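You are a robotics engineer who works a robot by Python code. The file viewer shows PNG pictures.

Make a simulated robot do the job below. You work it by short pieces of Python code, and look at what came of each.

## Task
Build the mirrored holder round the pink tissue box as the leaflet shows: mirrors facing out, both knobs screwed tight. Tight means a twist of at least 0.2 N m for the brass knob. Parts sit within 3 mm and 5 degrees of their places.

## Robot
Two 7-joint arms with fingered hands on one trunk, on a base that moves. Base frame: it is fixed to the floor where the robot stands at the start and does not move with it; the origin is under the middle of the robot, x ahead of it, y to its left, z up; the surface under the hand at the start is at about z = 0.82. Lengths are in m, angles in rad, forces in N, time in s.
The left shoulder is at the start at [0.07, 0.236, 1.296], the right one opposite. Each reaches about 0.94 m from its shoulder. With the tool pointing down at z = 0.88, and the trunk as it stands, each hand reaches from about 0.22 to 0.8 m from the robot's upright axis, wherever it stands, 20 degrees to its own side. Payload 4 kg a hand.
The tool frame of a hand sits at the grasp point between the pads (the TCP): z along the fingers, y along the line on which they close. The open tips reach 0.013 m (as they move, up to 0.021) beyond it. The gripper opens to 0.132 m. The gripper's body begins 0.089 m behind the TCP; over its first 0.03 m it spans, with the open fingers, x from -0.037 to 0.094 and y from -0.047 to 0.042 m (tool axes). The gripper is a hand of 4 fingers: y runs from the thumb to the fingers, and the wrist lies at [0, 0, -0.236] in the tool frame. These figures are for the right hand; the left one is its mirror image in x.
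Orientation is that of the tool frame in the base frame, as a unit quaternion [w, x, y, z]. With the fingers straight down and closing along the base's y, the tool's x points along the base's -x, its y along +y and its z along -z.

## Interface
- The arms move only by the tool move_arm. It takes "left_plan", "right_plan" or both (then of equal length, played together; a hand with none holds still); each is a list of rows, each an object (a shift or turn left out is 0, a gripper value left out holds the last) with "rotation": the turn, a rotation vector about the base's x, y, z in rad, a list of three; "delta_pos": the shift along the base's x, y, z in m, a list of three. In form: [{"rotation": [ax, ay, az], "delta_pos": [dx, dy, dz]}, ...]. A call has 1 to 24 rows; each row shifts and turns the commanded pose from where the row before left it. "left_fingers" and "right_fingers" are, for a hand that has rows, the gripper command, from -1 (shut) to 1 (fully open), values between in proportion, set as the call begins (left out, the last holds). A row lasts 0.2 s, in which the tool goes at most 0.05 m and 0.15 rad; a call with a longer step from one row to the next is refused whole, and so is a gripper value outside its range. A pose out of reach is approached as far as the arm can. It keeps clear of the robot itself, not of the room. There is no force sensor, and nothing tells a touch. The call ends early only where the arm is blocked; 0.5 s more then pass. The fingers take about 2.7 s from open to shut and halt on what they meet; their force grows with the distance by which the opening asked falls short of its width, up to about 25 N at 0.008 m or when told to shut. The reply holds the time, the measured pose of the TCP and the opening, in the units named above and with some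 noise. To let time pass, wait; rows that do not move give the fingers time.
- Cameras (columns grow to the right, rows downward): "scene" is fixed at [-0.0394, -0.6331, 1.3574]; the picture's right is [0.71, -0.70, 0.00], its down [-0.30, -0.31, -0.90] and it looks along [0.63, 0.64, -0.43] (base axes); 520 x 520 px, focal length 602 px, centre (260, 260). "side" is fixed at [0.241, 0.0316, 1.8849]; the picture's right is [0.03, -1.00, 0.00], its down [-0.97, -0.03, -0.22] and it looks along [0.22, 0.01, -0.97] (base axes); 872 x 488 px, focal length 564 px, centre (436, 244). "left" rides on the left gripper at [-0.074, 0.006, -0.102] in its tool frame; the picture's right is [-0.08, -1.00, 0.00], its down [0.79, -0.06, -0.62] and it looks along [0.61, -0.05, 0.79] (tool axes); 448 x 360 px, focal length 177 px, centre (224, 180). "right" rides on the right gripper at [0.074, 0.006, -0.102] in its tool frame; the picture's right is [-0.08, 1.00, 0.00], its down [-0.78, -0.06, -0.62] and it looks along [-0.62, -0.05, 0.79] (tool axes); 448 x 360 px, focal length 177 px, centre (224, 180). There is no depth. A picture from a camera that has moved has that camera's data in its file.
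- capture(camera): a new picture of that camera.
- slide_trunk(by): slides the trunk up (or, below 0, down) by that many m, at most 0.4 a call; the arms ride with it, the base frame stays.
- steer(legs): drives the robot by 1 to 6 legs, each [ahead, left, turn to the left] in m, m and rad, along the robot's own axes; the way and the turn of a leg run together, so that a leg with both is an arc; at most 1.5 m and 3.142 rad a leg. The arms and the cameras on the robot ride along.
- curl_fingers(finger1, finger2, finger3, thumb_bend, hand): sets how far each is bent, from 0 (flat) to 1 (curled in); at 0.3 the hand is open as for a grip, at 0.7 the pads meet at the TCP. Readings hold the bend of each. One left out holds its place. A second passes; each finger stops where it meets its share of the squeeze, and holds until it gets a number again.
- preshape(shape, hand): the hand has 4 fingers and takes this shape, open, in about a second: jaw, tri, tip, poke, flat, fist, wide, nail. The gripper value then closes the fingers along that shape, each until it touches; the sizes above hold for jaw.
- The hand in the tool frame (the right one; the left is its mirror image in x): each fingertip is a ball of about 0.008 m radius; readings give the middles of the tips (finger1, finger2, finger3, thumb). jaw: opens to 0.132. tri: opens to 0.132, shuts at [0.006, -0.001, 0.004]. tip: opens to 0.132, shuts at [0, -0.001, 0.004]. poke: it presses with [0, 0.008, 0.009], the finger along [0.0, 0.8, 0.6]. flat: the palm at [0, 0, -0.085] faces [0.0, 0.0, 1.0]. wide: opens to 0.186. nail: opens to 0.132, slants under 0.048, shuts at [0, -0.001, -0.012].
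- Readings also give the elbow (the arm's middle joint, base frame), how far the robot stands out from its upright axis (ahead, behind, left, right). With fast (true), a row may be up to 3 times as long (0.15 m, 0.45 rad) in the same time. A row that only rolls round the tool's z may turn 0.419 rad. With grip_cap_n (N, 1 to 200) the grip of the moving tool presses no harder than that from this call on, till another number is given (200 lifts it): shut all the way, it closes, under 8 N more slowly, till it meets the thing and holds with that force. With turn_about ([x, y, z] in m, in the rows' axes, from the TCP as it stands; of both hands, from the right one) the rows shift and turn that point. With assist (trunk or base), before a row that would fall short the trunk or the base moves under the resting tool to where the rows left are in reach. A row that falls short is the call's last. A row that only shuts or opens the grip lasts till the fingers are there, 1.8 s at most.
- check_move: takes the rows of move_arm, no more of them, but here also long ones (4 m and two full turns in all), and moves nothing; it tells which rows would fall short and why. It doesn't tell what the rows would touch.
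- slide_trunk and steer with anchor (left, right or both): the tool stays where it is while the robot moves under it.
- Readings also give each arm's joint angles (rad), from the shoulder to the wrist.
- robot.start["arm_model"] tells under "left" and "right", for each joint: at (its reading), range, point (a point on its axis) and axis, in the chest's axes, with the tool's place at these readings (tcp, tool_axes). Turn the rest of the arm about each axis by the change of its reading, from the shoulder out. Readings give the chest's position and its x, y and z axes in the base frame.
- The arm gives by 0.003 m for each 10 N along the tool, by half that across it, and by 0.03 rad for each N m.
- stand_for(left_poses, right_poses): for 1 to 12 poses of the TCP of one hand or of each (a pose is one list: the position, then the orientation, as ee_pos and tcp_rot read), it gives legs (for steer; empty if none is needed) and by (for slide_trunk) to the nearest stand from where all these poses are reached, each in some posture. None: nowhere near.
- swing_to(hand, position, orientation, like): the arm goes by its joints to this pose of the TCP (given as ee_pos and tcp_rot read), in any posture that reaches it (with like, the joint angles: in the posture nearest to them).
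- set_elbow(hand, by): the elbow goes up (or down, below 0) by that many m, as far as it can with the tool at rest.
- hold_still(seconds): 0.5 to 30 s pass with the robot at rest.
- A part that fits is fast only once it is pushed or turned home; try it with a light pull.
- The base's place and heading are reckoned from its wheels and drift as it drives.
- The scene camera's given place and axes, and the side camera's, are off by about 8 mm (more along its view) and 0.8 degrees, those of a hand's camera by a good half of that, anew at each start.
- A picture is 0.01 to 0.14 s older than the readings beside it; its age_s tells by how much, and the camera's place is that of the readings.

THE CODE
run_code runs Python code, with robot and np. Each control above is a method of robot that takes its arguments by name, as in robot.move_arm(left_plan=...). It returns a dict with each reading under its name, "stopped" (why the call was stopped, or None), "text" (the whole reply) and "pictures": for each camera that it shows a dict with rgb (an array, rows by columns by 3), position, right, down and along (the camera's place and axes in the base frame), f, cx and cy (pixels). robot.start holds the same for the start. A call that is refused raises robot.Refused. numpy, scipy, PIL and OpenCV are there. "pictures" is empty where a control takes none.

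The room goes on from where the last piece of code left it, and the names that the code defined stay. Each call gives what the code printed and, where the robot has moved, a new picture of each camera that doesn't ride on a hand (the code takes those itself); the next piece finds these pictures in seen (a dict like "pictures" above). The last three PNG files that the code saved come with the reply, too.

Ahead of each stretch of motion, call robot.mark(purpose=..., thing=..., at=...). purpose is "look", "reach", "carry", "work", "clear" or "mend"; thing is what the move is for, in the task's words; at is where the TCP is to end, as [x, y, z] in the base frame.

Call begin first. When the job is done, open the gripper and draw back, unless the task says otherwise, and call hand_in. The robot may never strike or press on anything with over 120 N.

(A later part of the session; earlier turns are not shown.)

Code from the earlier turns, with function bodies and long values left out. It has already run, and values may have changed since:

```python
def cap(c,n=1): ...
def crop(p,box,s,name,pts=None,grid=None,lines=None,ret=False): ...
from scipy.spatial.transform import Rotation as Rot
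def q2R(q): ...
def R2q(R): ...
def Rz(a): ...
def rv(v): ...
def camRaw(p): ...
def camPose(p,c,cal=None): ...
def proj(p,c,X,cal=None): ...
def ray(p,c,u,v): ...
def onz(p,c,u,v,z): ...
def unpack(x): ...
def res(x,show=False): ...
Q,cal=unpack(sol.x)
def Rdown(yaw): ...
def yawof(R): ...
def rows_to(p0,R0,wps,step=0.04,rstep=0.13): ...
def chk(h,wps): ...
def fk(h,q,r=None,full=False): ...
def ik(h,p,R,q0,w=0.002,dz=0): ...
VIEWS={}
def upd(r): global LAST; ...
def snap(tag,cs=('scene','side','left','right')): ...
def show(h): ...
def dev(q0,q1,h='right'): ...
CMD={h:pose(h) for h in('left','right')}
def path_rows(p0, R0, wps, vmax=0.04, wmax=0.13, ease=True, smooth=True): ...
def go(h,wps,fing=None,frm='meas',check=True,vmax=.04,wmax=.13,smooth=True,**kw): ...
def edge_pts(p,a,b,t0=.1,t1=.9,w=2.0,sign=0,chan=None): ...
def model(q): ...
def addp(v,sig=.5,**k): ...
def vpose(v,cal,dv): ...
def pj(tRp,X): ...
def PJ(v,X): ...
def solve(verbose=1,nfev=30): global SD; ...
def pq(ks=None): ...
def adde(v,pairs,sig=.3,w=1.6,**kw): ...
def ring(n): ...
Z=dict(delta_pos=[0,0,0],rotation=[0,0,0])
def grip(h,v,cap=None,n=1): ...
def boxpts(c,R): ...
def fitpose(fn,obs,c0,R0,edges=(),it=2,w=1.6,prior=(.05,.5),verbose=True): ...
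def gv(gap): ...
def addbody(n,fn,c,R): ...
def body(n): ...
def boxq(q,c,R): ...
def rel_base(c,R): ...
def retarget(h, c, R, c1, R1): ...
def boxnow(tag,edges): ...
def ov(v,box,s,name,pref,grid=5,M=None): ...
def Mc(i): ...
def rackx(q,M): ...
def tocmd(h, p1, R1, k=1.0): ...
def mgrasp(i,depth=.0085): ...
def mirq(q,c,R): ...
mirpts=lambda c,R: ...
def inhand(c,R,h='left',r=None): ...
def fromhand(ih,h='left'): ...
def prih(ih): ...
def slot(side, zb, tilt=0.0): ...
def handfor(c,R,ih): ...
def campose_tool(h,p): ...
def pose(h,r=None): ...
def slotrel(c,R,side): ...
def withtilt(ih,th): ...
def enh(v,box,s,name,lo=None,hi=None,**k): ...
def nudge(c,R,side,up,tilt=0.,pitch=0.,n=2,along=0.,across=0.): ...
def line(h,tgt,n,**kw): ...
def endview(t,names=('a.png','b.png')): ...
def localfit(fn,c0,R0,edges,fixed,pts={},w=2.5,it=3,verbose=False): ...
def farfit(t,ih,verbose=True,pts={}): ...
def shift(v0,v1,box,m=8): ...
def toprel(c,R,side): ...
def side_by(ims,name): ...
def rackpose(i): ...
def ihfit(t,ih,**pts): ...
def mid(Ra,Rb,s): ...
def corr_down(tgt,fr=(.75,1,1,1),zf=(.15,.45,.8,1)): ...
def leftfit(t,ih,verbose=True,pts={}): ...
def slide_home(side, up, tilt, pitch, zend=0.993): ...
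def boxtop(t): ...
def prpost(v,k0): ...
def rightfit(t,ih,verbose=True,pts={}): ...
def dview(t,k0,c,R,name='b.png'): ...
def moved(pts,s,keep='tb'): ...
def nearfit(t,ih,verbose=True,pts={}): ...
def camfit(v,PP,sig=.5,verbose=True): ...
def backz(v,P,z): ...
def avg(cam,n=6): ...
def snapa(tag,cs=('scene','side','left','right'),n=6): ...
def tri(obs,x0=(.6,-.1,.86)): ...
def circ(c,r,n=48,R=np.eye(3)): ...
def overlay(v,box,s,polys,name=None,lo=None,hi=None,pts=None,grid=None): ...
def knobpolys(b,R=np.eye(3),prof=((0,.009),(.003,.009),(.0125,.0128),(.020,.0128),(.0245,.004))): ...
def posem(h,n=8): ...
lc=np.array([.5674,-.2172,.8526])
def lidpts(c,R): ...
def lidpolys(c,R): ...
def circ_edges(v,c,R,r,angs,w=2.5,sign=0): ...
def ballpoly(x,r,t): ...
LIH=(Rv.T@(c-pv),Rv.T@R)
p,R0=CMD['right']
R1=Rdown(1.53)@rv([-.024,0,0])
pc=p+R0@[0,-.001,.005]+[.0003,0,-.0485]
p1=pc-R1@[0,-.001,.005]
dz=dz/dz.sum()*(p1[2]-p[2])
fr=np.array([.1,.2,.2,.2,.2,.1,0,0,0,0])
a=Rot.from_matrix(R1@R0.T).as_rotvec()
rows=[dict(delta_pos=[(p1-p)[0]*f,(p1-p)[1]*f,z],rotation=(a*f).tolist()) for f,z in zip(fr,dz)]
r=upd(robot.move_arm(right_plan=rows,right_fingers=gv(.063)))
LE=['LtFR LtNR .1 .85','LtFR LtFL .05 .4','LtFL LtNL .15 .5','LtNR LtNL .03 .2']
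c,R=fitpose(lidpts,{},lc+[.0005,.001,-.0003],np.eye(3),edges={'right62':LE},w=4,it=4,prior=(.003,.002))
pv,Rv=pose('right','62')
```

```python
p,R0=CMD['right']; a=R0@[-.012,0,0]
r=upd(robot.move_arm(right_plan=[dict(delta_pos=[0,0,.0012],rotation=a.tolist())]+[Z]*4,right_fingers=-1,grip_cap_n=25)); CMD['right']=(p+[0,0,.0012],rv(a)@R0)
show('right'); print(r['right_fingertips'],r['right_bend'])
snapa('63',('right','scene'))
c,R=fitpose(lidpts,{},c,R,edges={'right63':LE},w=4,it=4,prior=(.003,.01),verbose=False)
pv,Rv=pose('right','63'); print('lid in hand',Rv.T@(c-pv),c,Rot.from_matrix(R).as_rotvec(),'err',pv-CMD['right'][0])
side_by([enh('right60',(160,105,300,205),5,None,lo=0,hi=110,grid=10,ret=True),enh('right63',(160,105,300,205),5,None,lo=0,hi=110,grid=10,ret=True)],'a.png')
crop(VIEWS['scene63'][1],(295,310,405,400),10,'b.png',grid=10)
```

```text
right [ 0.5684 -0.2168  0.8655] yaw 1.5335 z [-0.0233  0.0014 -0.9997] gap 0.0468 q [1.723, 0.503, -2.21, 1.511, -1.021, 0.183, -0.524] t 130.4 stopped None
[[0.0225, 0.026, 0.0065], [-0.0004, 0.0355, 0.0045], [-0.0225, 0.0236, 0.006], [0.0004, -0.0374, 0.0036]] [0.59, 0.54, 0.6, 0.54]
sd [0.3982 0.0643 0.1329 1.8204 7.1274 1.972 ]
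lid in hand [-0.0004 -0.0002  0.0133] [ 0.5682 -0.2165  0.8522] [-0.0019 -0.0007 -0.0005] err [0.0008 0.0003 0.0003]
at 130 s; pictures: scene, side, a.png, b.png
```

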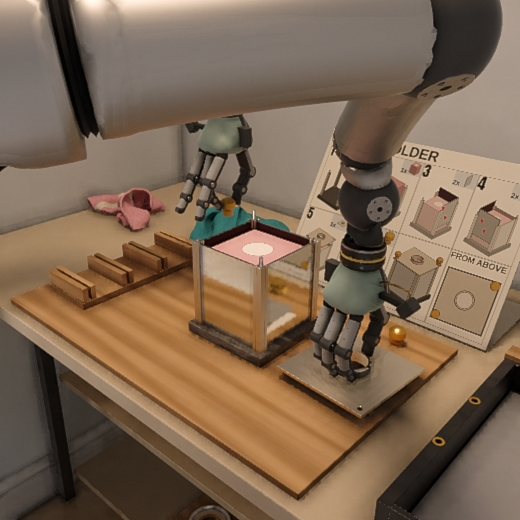

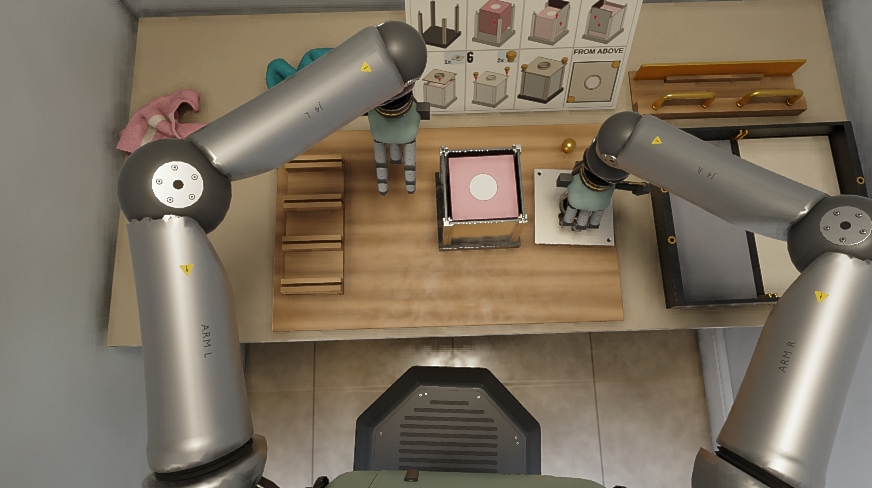

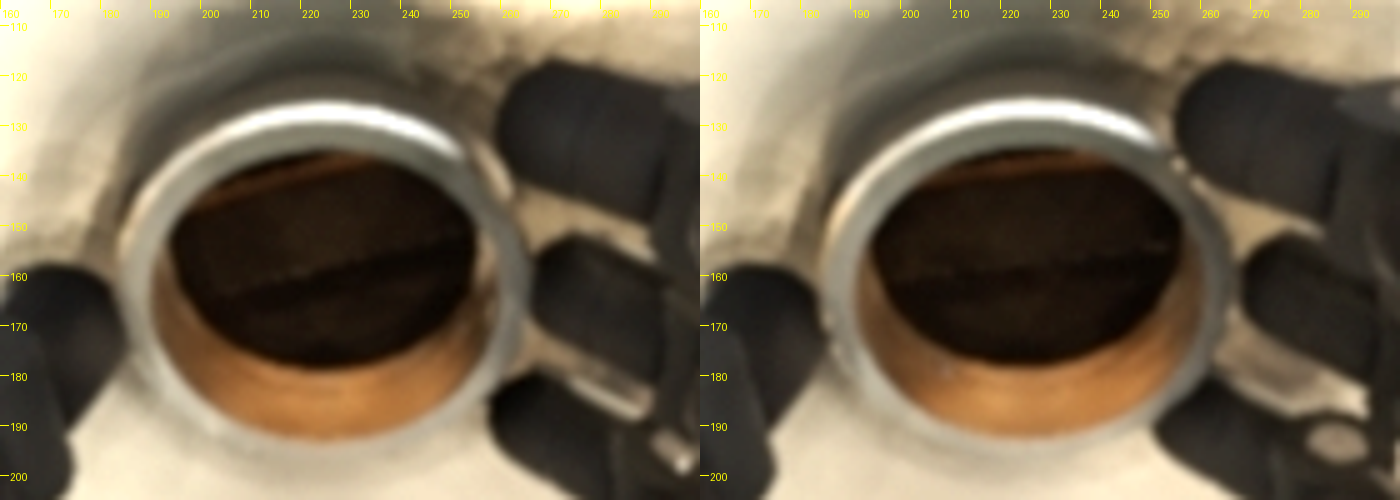

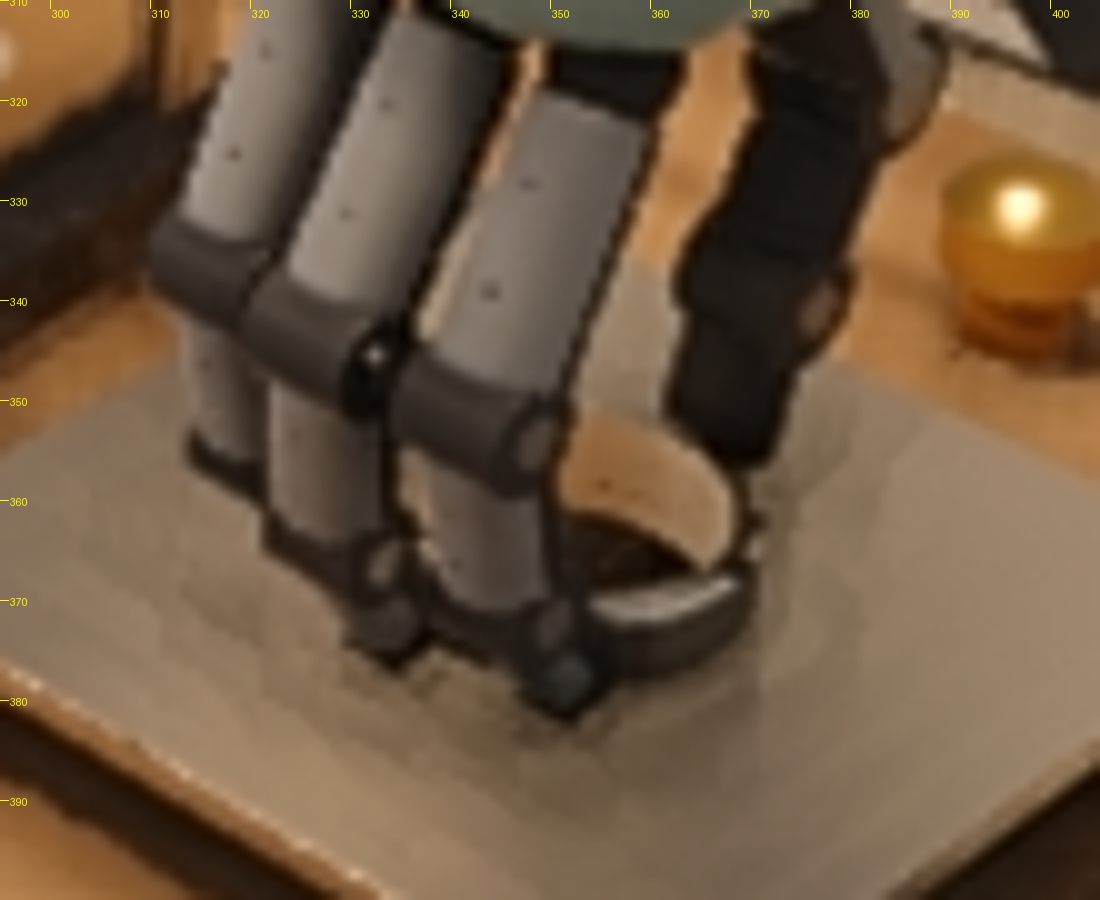

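```python
r=upd(robot.hold_still(seconds=.8)); show('right'); print(r['right_fingertips'],r['right_bend'])
snapa('64',('right','scene'))
c,R=fitpose(lidpts,{},c,R,edges={'right64':LE},w=4,it=4,prior=(.003,.02),verbose=False)
pv,Rv=pose('right','64'); print('lid in hand',Rv.T@(c-pv),c,Rot.from_matrix(R).as_rotvec(),'err',pv-CMD['right'][0])
side_by([enh('right63',(160,105,300,205),5,None,lo=0,hi=110,grid=10,ret=True),enh('right64',(160,105,300,205),5,None,lo=0,hi=110,grid=10,ret=True)],'a.png')
overlay('scene64',(270,315,440,425),7,lidpolys(lc,np.eye(3))[2:],'b.png')
```

```text
right [ 0.5685 -0.2167  0.865 ] yaw 1.533 z [-0.0243  0.0005 -0.9997] gap 0.0446 q [1.723, 0.503, -2.21, 1.513, -1.021, 0.182, -0.522] t 131.2 stopped None
[[0.0229, 0.0241, 0.0053], [-0.0003, 0.0338, 0.005], [-0.0238, 0.0233, 0.0054], [-0.0009, -0.0342, 0.0029]] [0.6, 0.55, 0.61, 0.54]
sd [0.5125 0.0603 0.1574 2.1477 9.2921 1.905 ]
lid in hand [-0.0004  0.0005  0.0127] [ 0.5677 -0.2162  0.8523] [-0.0014  0.0007  0.0006] err [ 0.001   0.0005 -0.0003]
at 131 s; pictures: scene, side, a.png, b.png
```

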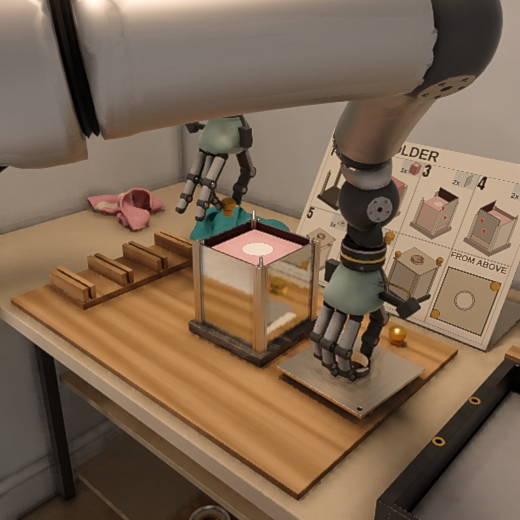

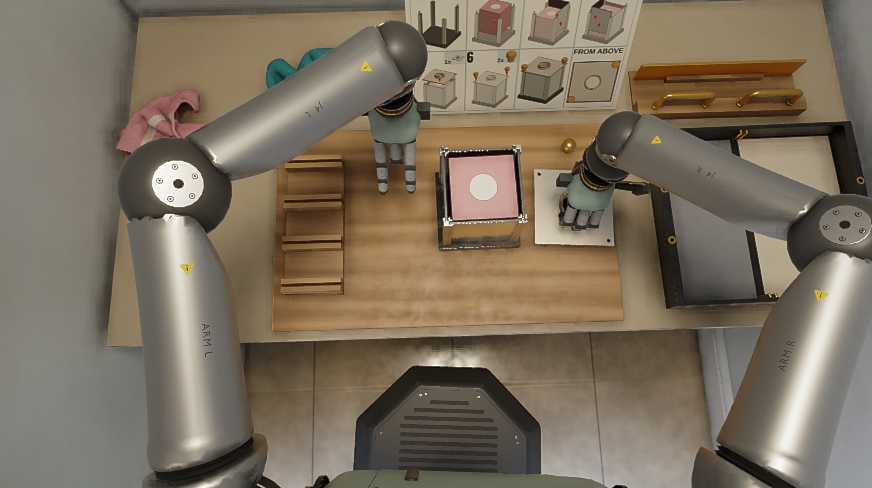

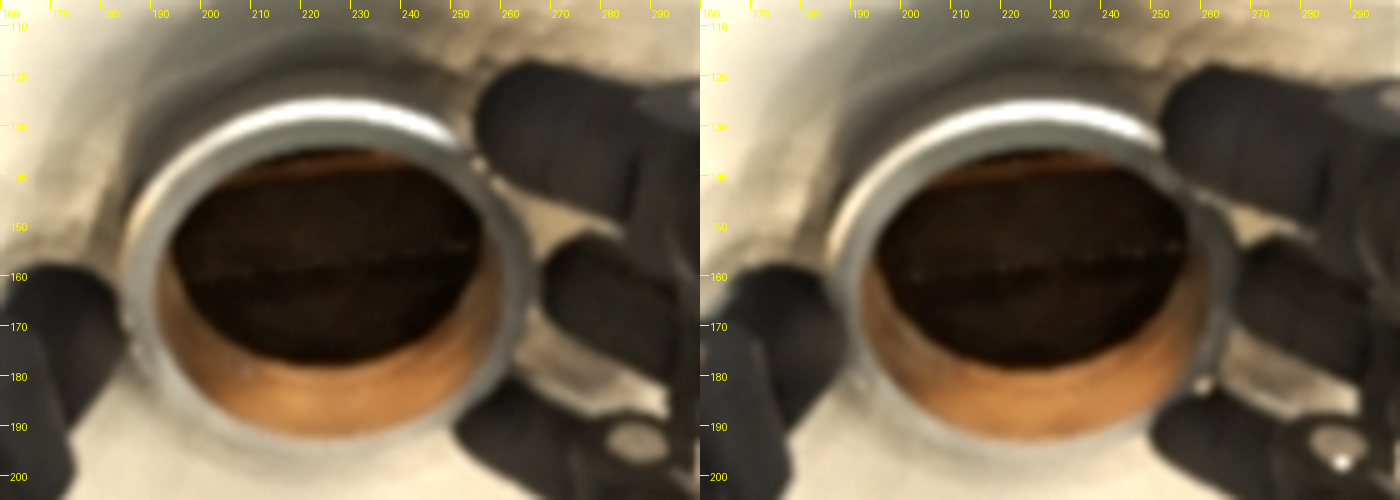

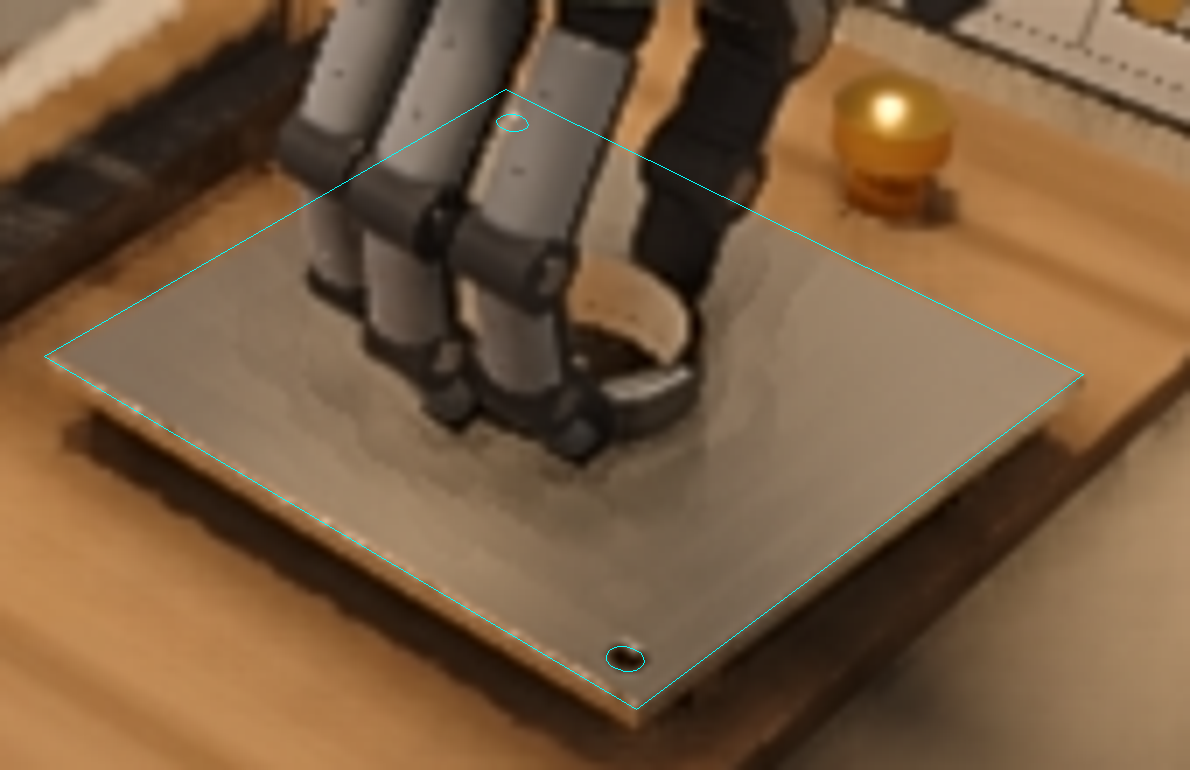

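```python
LIH=(Rv.T@(c-pv),Rv.T@R)
p,R0=CMD['right']
robot.mark(purpose='carry',thing='lid',at=[Q['ax'],Q['ay'],1.01])
rows=[dict(delta_pos=[0,0,z],rotation=[0,0,0]) for z in(.002,.004,.005,.005)]
r=upd(robot.move_arm(right_plan=rows)); CMD['right']=(p+[0,0,.016],R0); show('right'); print(r['right_fingertips'])
snapa('65',('right','scene','side'))
c,R=fitpose(lidpts,{},*fromhand(LIH,'right'),edges={'right65':LE},w=4,it=4,prior=(.003,.02))
pv,Rv=pose('right','65'); print('lid in hand',Rv.T@(c-pv),c,Rot.from_matrix(R).as_rotvec(),'err',pv-CMD['right'][0])
overlay('right65',(0,0,448,360),3,lidpolys(c,R),'a.png',grid=40)
overlay('scene65',(270,300,440,425),7,lidpolys(c,R)[2:],'b.png')
```

```text
right [ 0.5664 -0.2163  0.8801] yaw 1.5362 z [-0.0306  0.0037 -0.9995] gap 0.0443 q [1.751, 0.513, -2.199, 1.534, -1.049, 0.199, -0.52] t 132.4 stopped None
[[0.0229, 0.0241, 0.0053], [-0.0003, 0.0338, 0.005], [-0.0238, 0.0233, 0.0054], [-0.0009, -0.0342, 0.0029]]
   right65 LtFR LtNR [ 0.1 -0.1  0.  -0.3  0.2]
   right65 LtFR LtFL [ 0.   0.   0.   0.  -0.  -0.1]
   right65 LtFL LtNL [ 0. -0. -0.  0.  0.]
   right65 LtNR LtNL [-0.   0.1]
sd [0.488  0.0638 0.1472 1.995  8.8658 2.0751]
lid in hand [-0.0005  0.0006  0.0127] [ 0.5654 -0.2157  0.8674] [0.0055 0.0055 0.0085] err [-0.0011  0.0009 -0.0012]
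at 132 s; pictures: scene, side, a.png, b.png
```

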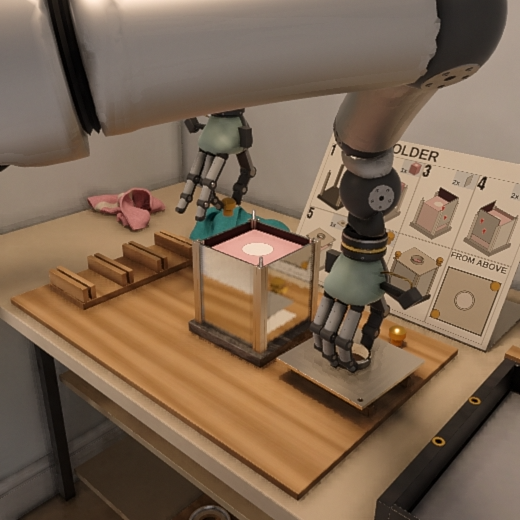

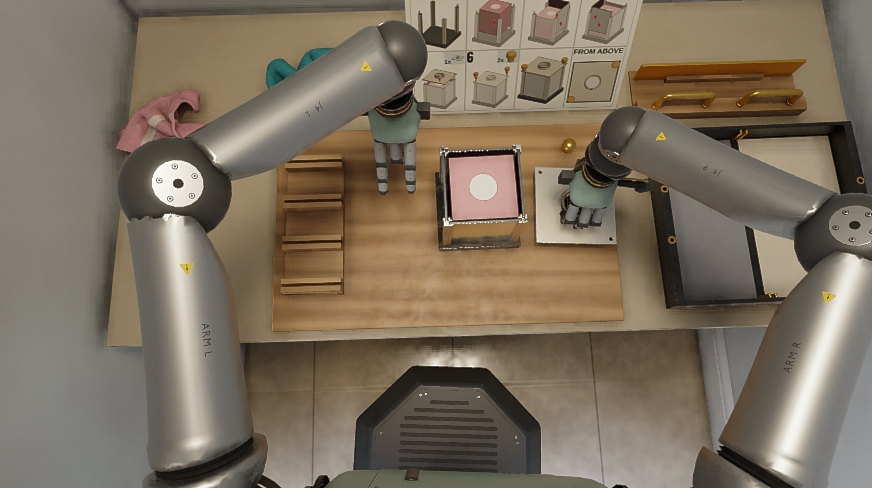

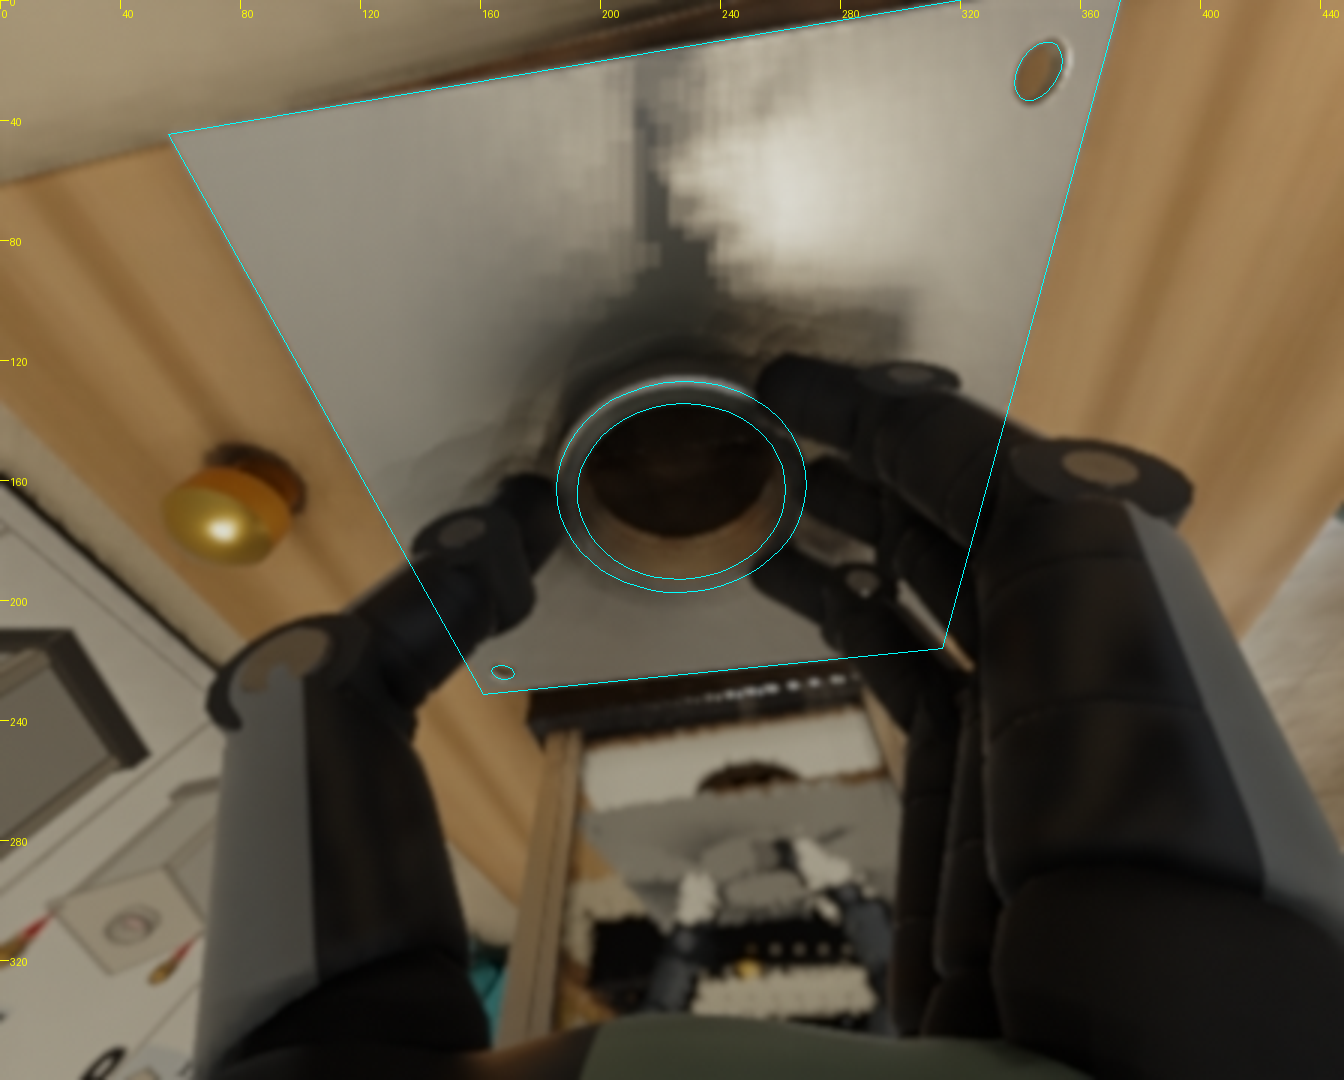

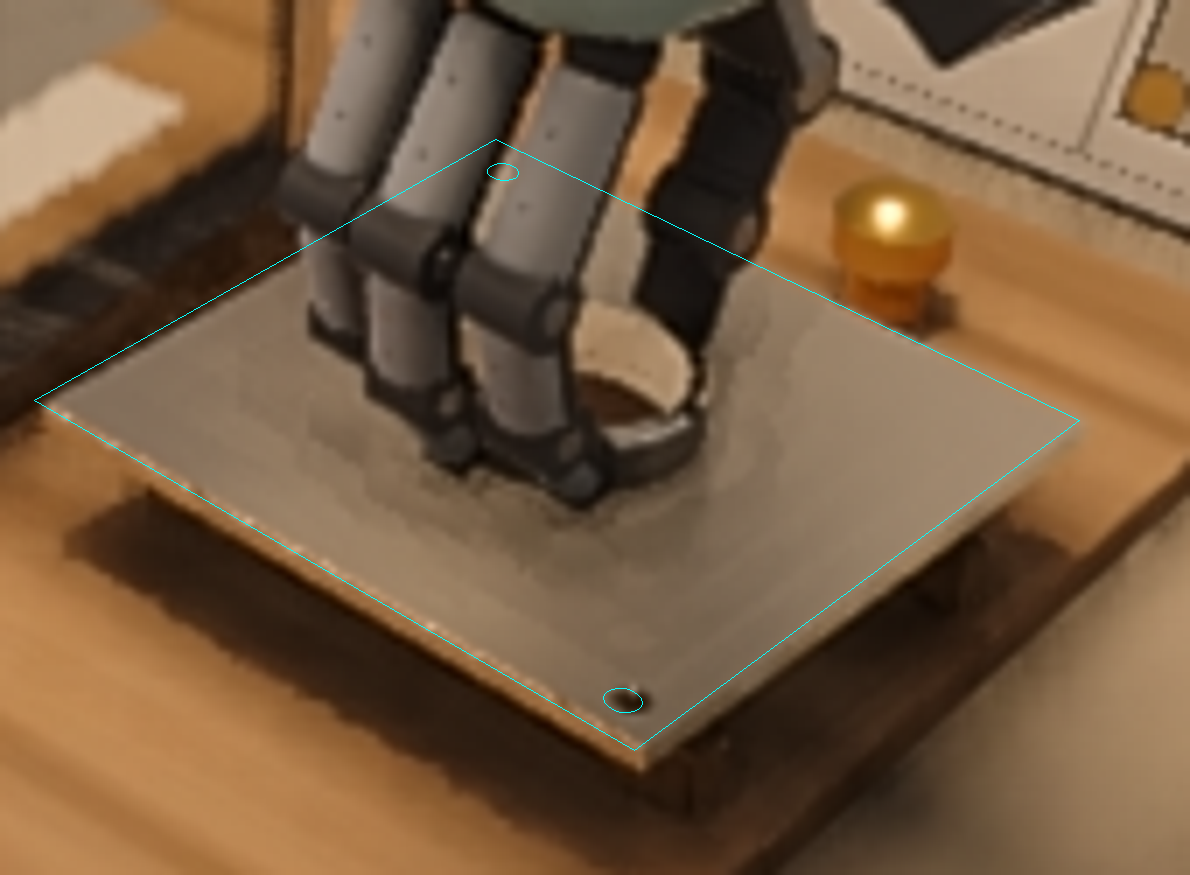

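```python
LIH=(Rv.T@(c-pv),Rv.T@R)
cl=np.array([Q['ax'],Q['ay'],1.0205]); Rl=Rz(Q['aya'])
ctrue=c+[.0005,-.0008,0]
p,R0=CMD['right']; D=Rl@R.T; p1=cl+D@(pv-ctrue)+(p-pv); R1=D@R0
print(p1,yawof(R1))
wps=[(p+[0,0,.05],R0),(np.array([p[0]-.002,p[1]+.006,1.01]),mid(R0,R1,.3)),(np.array([p[0]-.004,p[1]+.035,1.048]),mid(R0,R1,.6)),(np.array([p1[0],p1[1]-.035,1.05]),R1),(p1+[0,0,.012],R1),(p1,R1)]
rows=path_rows(p,R0,wps,.026,.13); P=p+np.cumsum([x['delta_pos'] for x in rows],0); print(P.round(3))
print(robot.check_move(right_plan=rows)['text'])
```

```text
[ 0.5604 -0.0324  1.0343] 1.5951945008941033
[[ 0.568 -0.217  0.893]
 [ 0.568 -0.217  0.918]
 [ 0.567 -0.217  0.942]
 [ 0.567 -0.216  0.967]
 [ 0.566 -0.214  0.991]
 [ 0.565 -0.21   1.014]
 [ 0.564 -0.197  1.038]
 [ 0.563 -0.179  1.048]
 [ 0.562 -0.158  1.049]
 [ 0.562 -0.133  1.049]
 [ 0.561 -0.107  1.05 ]
 [ 0.56  -0.081  1.05 ]
 [ 0.56  -0.054  1.05 ]
 [ 0.56  -0.032  1.046]
 [ 0.56  -0.032  1.034]]
every row is in reach
right fingertips at the last pose, as now bent (base frame): [[0.537, -0.054, 1.029], [0.526, -0.032, 1.03], [0.536, -0.008, 1.029], [0.594, -0.03, 1.03]]
at 132 s; pictures: scene, side
```

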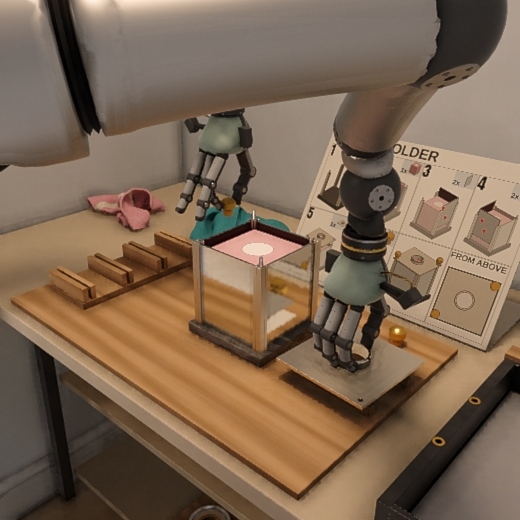

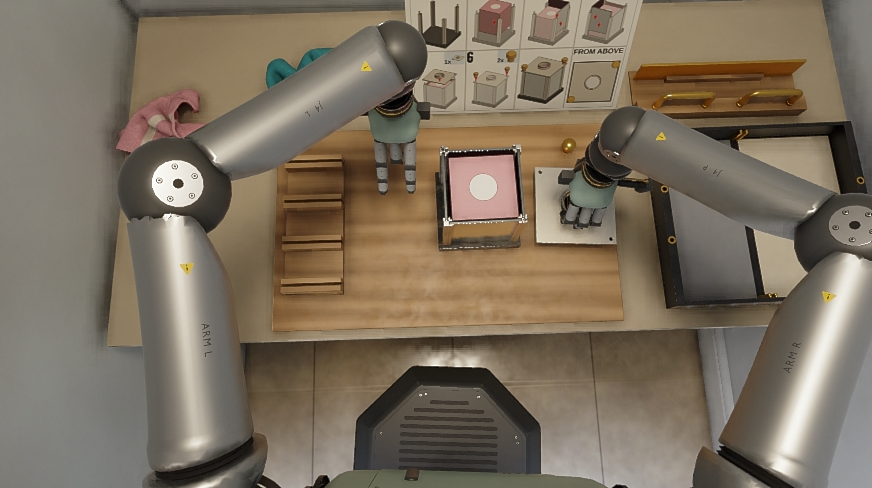

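```python
r=go('right',wps,frm='cmd',vmax=.026)
snapa('66')
c,R=fromhand(LIH,'right'); print(c,Rot.from_matrix(R).as_rotvec())
MM=model(Q)
overlay('right66',(0,0,448,360),3,lidpolys(c,R),'a.png',grid=40,pts=PJ('right66',[MM['stNR'],MM['stFL']]))
overlay('scene66',(180,180,335,290),8,lidpolys(c,R)[2:],'b.png',grid=10)
overlay('left66',(150,200,260,320),9,lidpolys(c,R)[2:],'c.png',grid=10,pts=PJ('left66',[MM['stFL']]))
```

```text
15 rows; err mm [ 0.1755  0.5557 -0.2269] mrad [-0.1015 -0.2112 -1.6741]
right [ 0.5606 -0.0318  1.0341] yaw 1.5935 z [-0.0299 -0.006  -0.9995] gap 0.0441 q [1.976, 0.14, -2.032, 1.473, -1.225, 0.461, -0.281] t 135.8 stopped None
[ 0.5596 -0.0314  1.0214] [-0.0026  0.0051  0.0661]
at 136 s; pictures: scene, side, a.png, b.png, c.png
```

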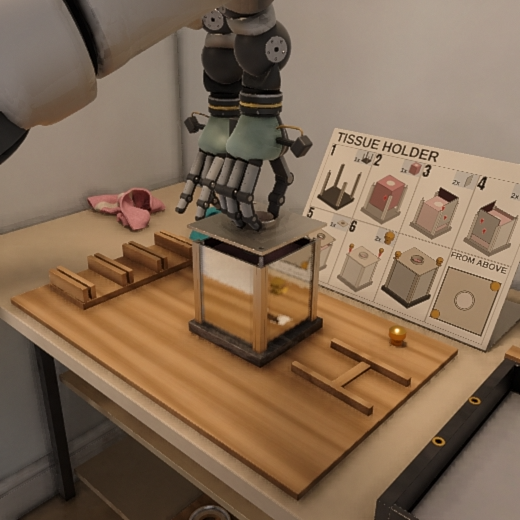

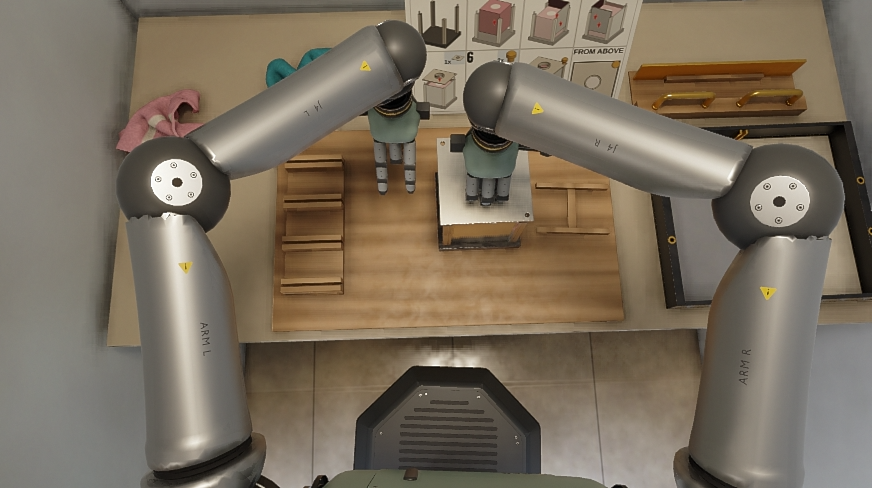

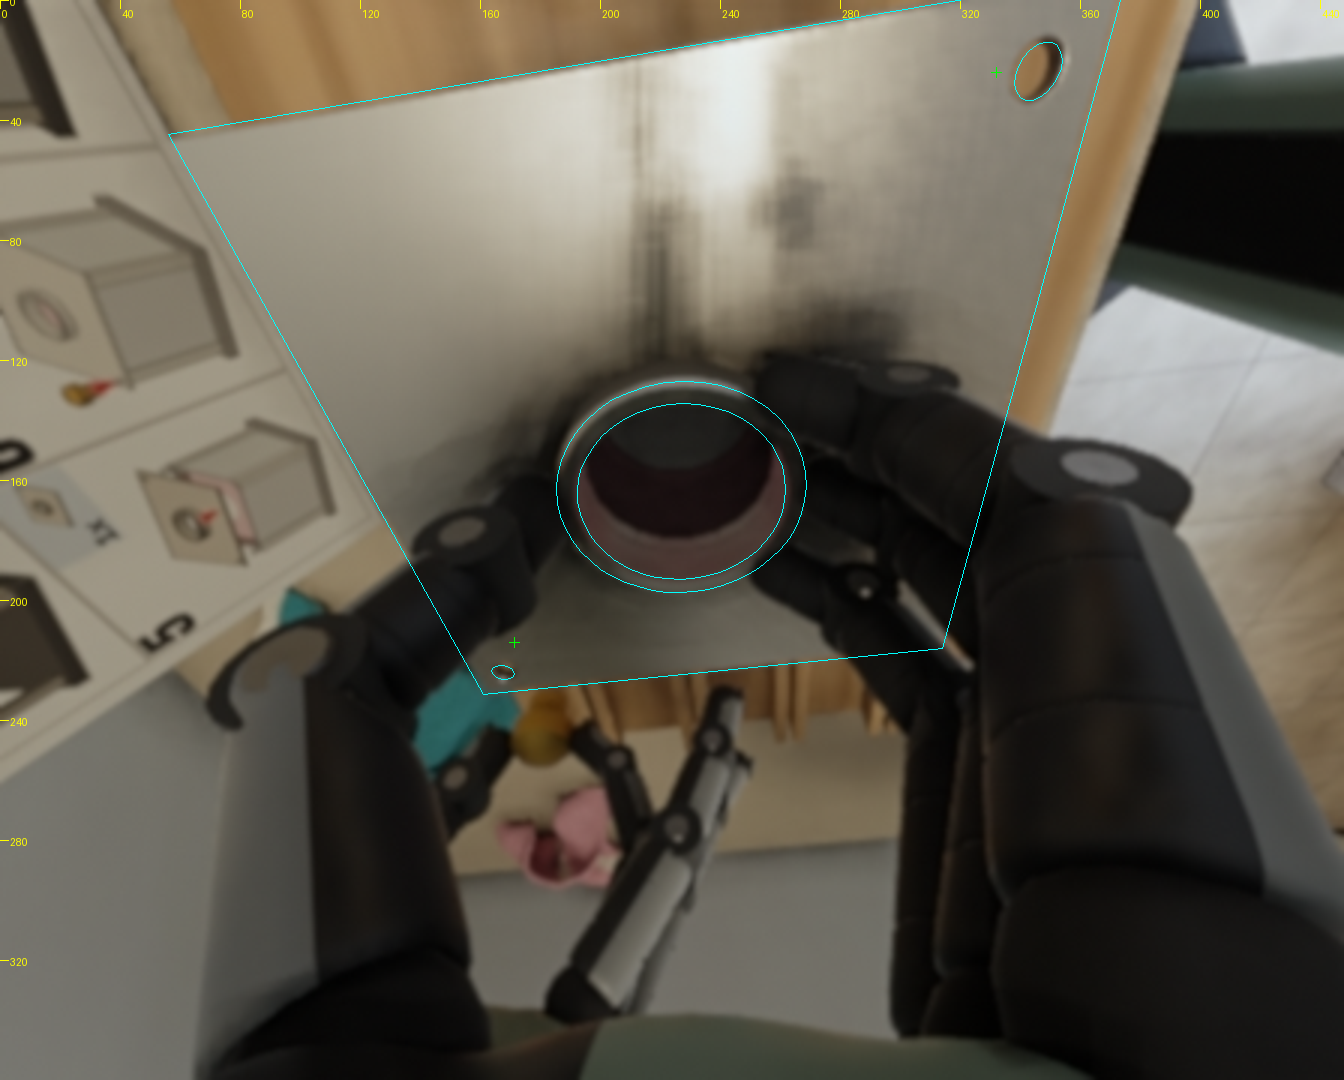

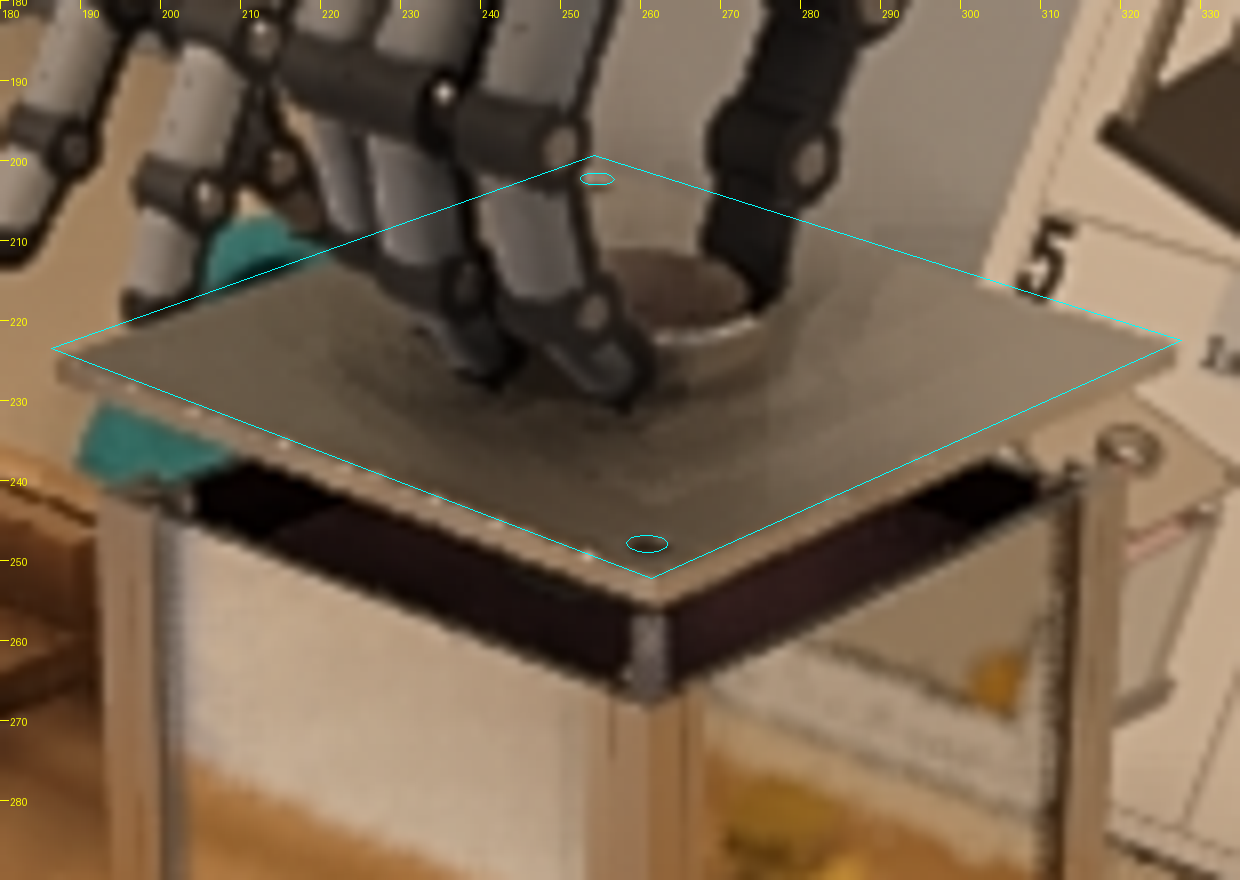

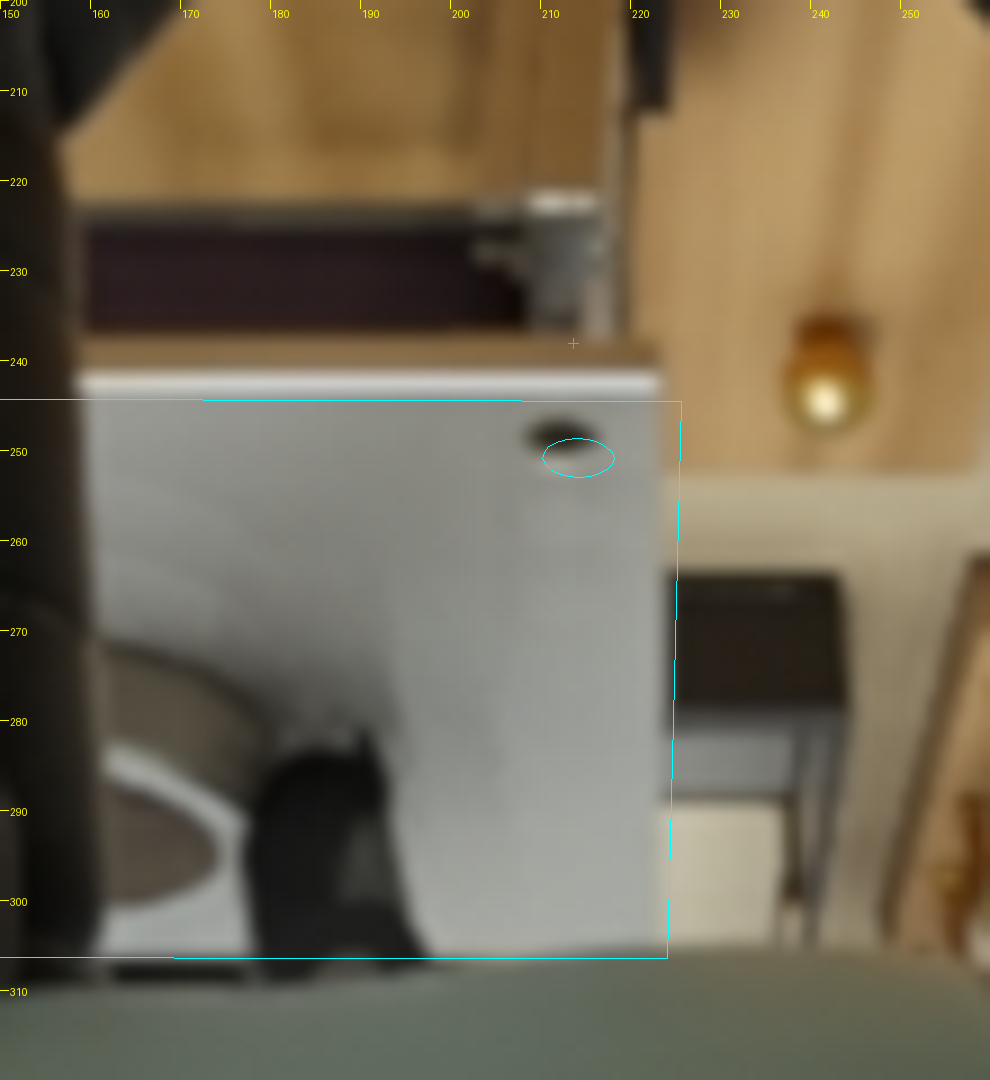

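```python
print('left moved px',shift('left57','left66',(228,228,256,256)),shift('left57','left66',(130,138,205,152)))
print({k:[PJ(v,MM[k])[0].round(1).tolist() for v in('scene57','side57','left57')] for k in('stFL','sbFL','stNR','sbNR')})
prpost('left57','FL'); prpost('left57','FR')
side_by([crop(VIEWS['left57'][1],(198,214,226,244),22,None,grid=2,ret=True),crop(VIEWS['left57'][1],(200,268,228,290),22,None,grid=2,ret=True)],'a.png')
side_by([crop(VIEWS['side57'][1],(435,141,455,161),18,None,grid=2,ret=True,pts=PJ('side57',[MM['stFL'],MM['sbFL']])),crop(VIEWS['side57'][1],(514,208,534,228),18,None,grid=2,ret=True,pts=PJ('side57',[MM['stNR'],MM['sbNR']])),crop(VIEWS['scene57'][1],(244,205,264,225),18,None,grid=2,ret=True,pts=PJ('scene57',[MM['stFL'],MM['sbFL']])),crop(VIEWS['scene57'][1],(251,252,271,272),18,None,grid=2,ret=True,pts=PJ('scene57',[MM['stNR'],MM['sbNR']]))],'b.png')
overlay('side66',(430,130,545,232),10,lidpolys(c,R)[2:],'c.png',grid=10)
```

```text
left moved px [-0.3175 -0.0583] [0.4699 0.0967]
{'stFL': [[254.0, 209.8], [442.5, 146.4], [211.8, 236.5]], 'sbFL': [[253.9, 218.5], [442.4, 149.9], [212.7, 223.4]], 'stNR': [[261.1, 257.3], [526.0, 217.5], [122.3, 291.6]], 'sbNR': [[261.0, 267.3], [524.6, 220.0], [127.0, 280.0]]}
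{'atFL': [224.5, 147.2], 'stFL': [211.8, 236.5], 'pc1c1FL': [217.1, 220.5], 'pc1lFL': [217.4, 229.4], 'ps1lFL': [214.6, 229.4], 'ps0lFL': [209.5, 229.4], 'pi0lFL': [206.8, 229.4], 'pli0FL': [203.3, 227.4], 'pls0FL': [203.1, 225.7], 'pls1FL': [202.7, 222.3], 'plc1FL': [202.5, 220.5], 'pi0i0FL': [206.6, 227.4], 'ps0c0FL': [209.2, 226.2], 'ps1c0FL': [214.5, 226.2], 'pc0s0FL': [208.4, 225.7], 'pc0s1FL': [208.2, 222.3], 'CtFL': [204.9, 219.3]}
{'atFR': [224.2, 212.5], 'stFR': [215.6, 291.8], 'pc1c1FR': [219.2, 281.5], 'pc1lFR': [219.0, 277.1], 'ps1lFR': [217.0, 277.1], 'ps0lFR': [213.2, 277.1], 'pi0lFR': [211.3, 277.1], 'pli0FR': [209.0, 278.1], 'pls0FR': [209.1, 279.0], 'pls1FR': [209.3, 280.6], 'plc1FR': [209.4, 281.5], 'pi0i0FR': [211.4, 278.1], 'ps0c0FR': [213.4, 278.8], 'ps1c0FR': [217.1, 278.8], 'pc0s0FR': [212.9, 279.0], 'pc0s1FR': [213.0, 280.6], 'CtFR': [210.4, 267.9]}
at 136 s; pictures: a.png, b.png, c.png
```

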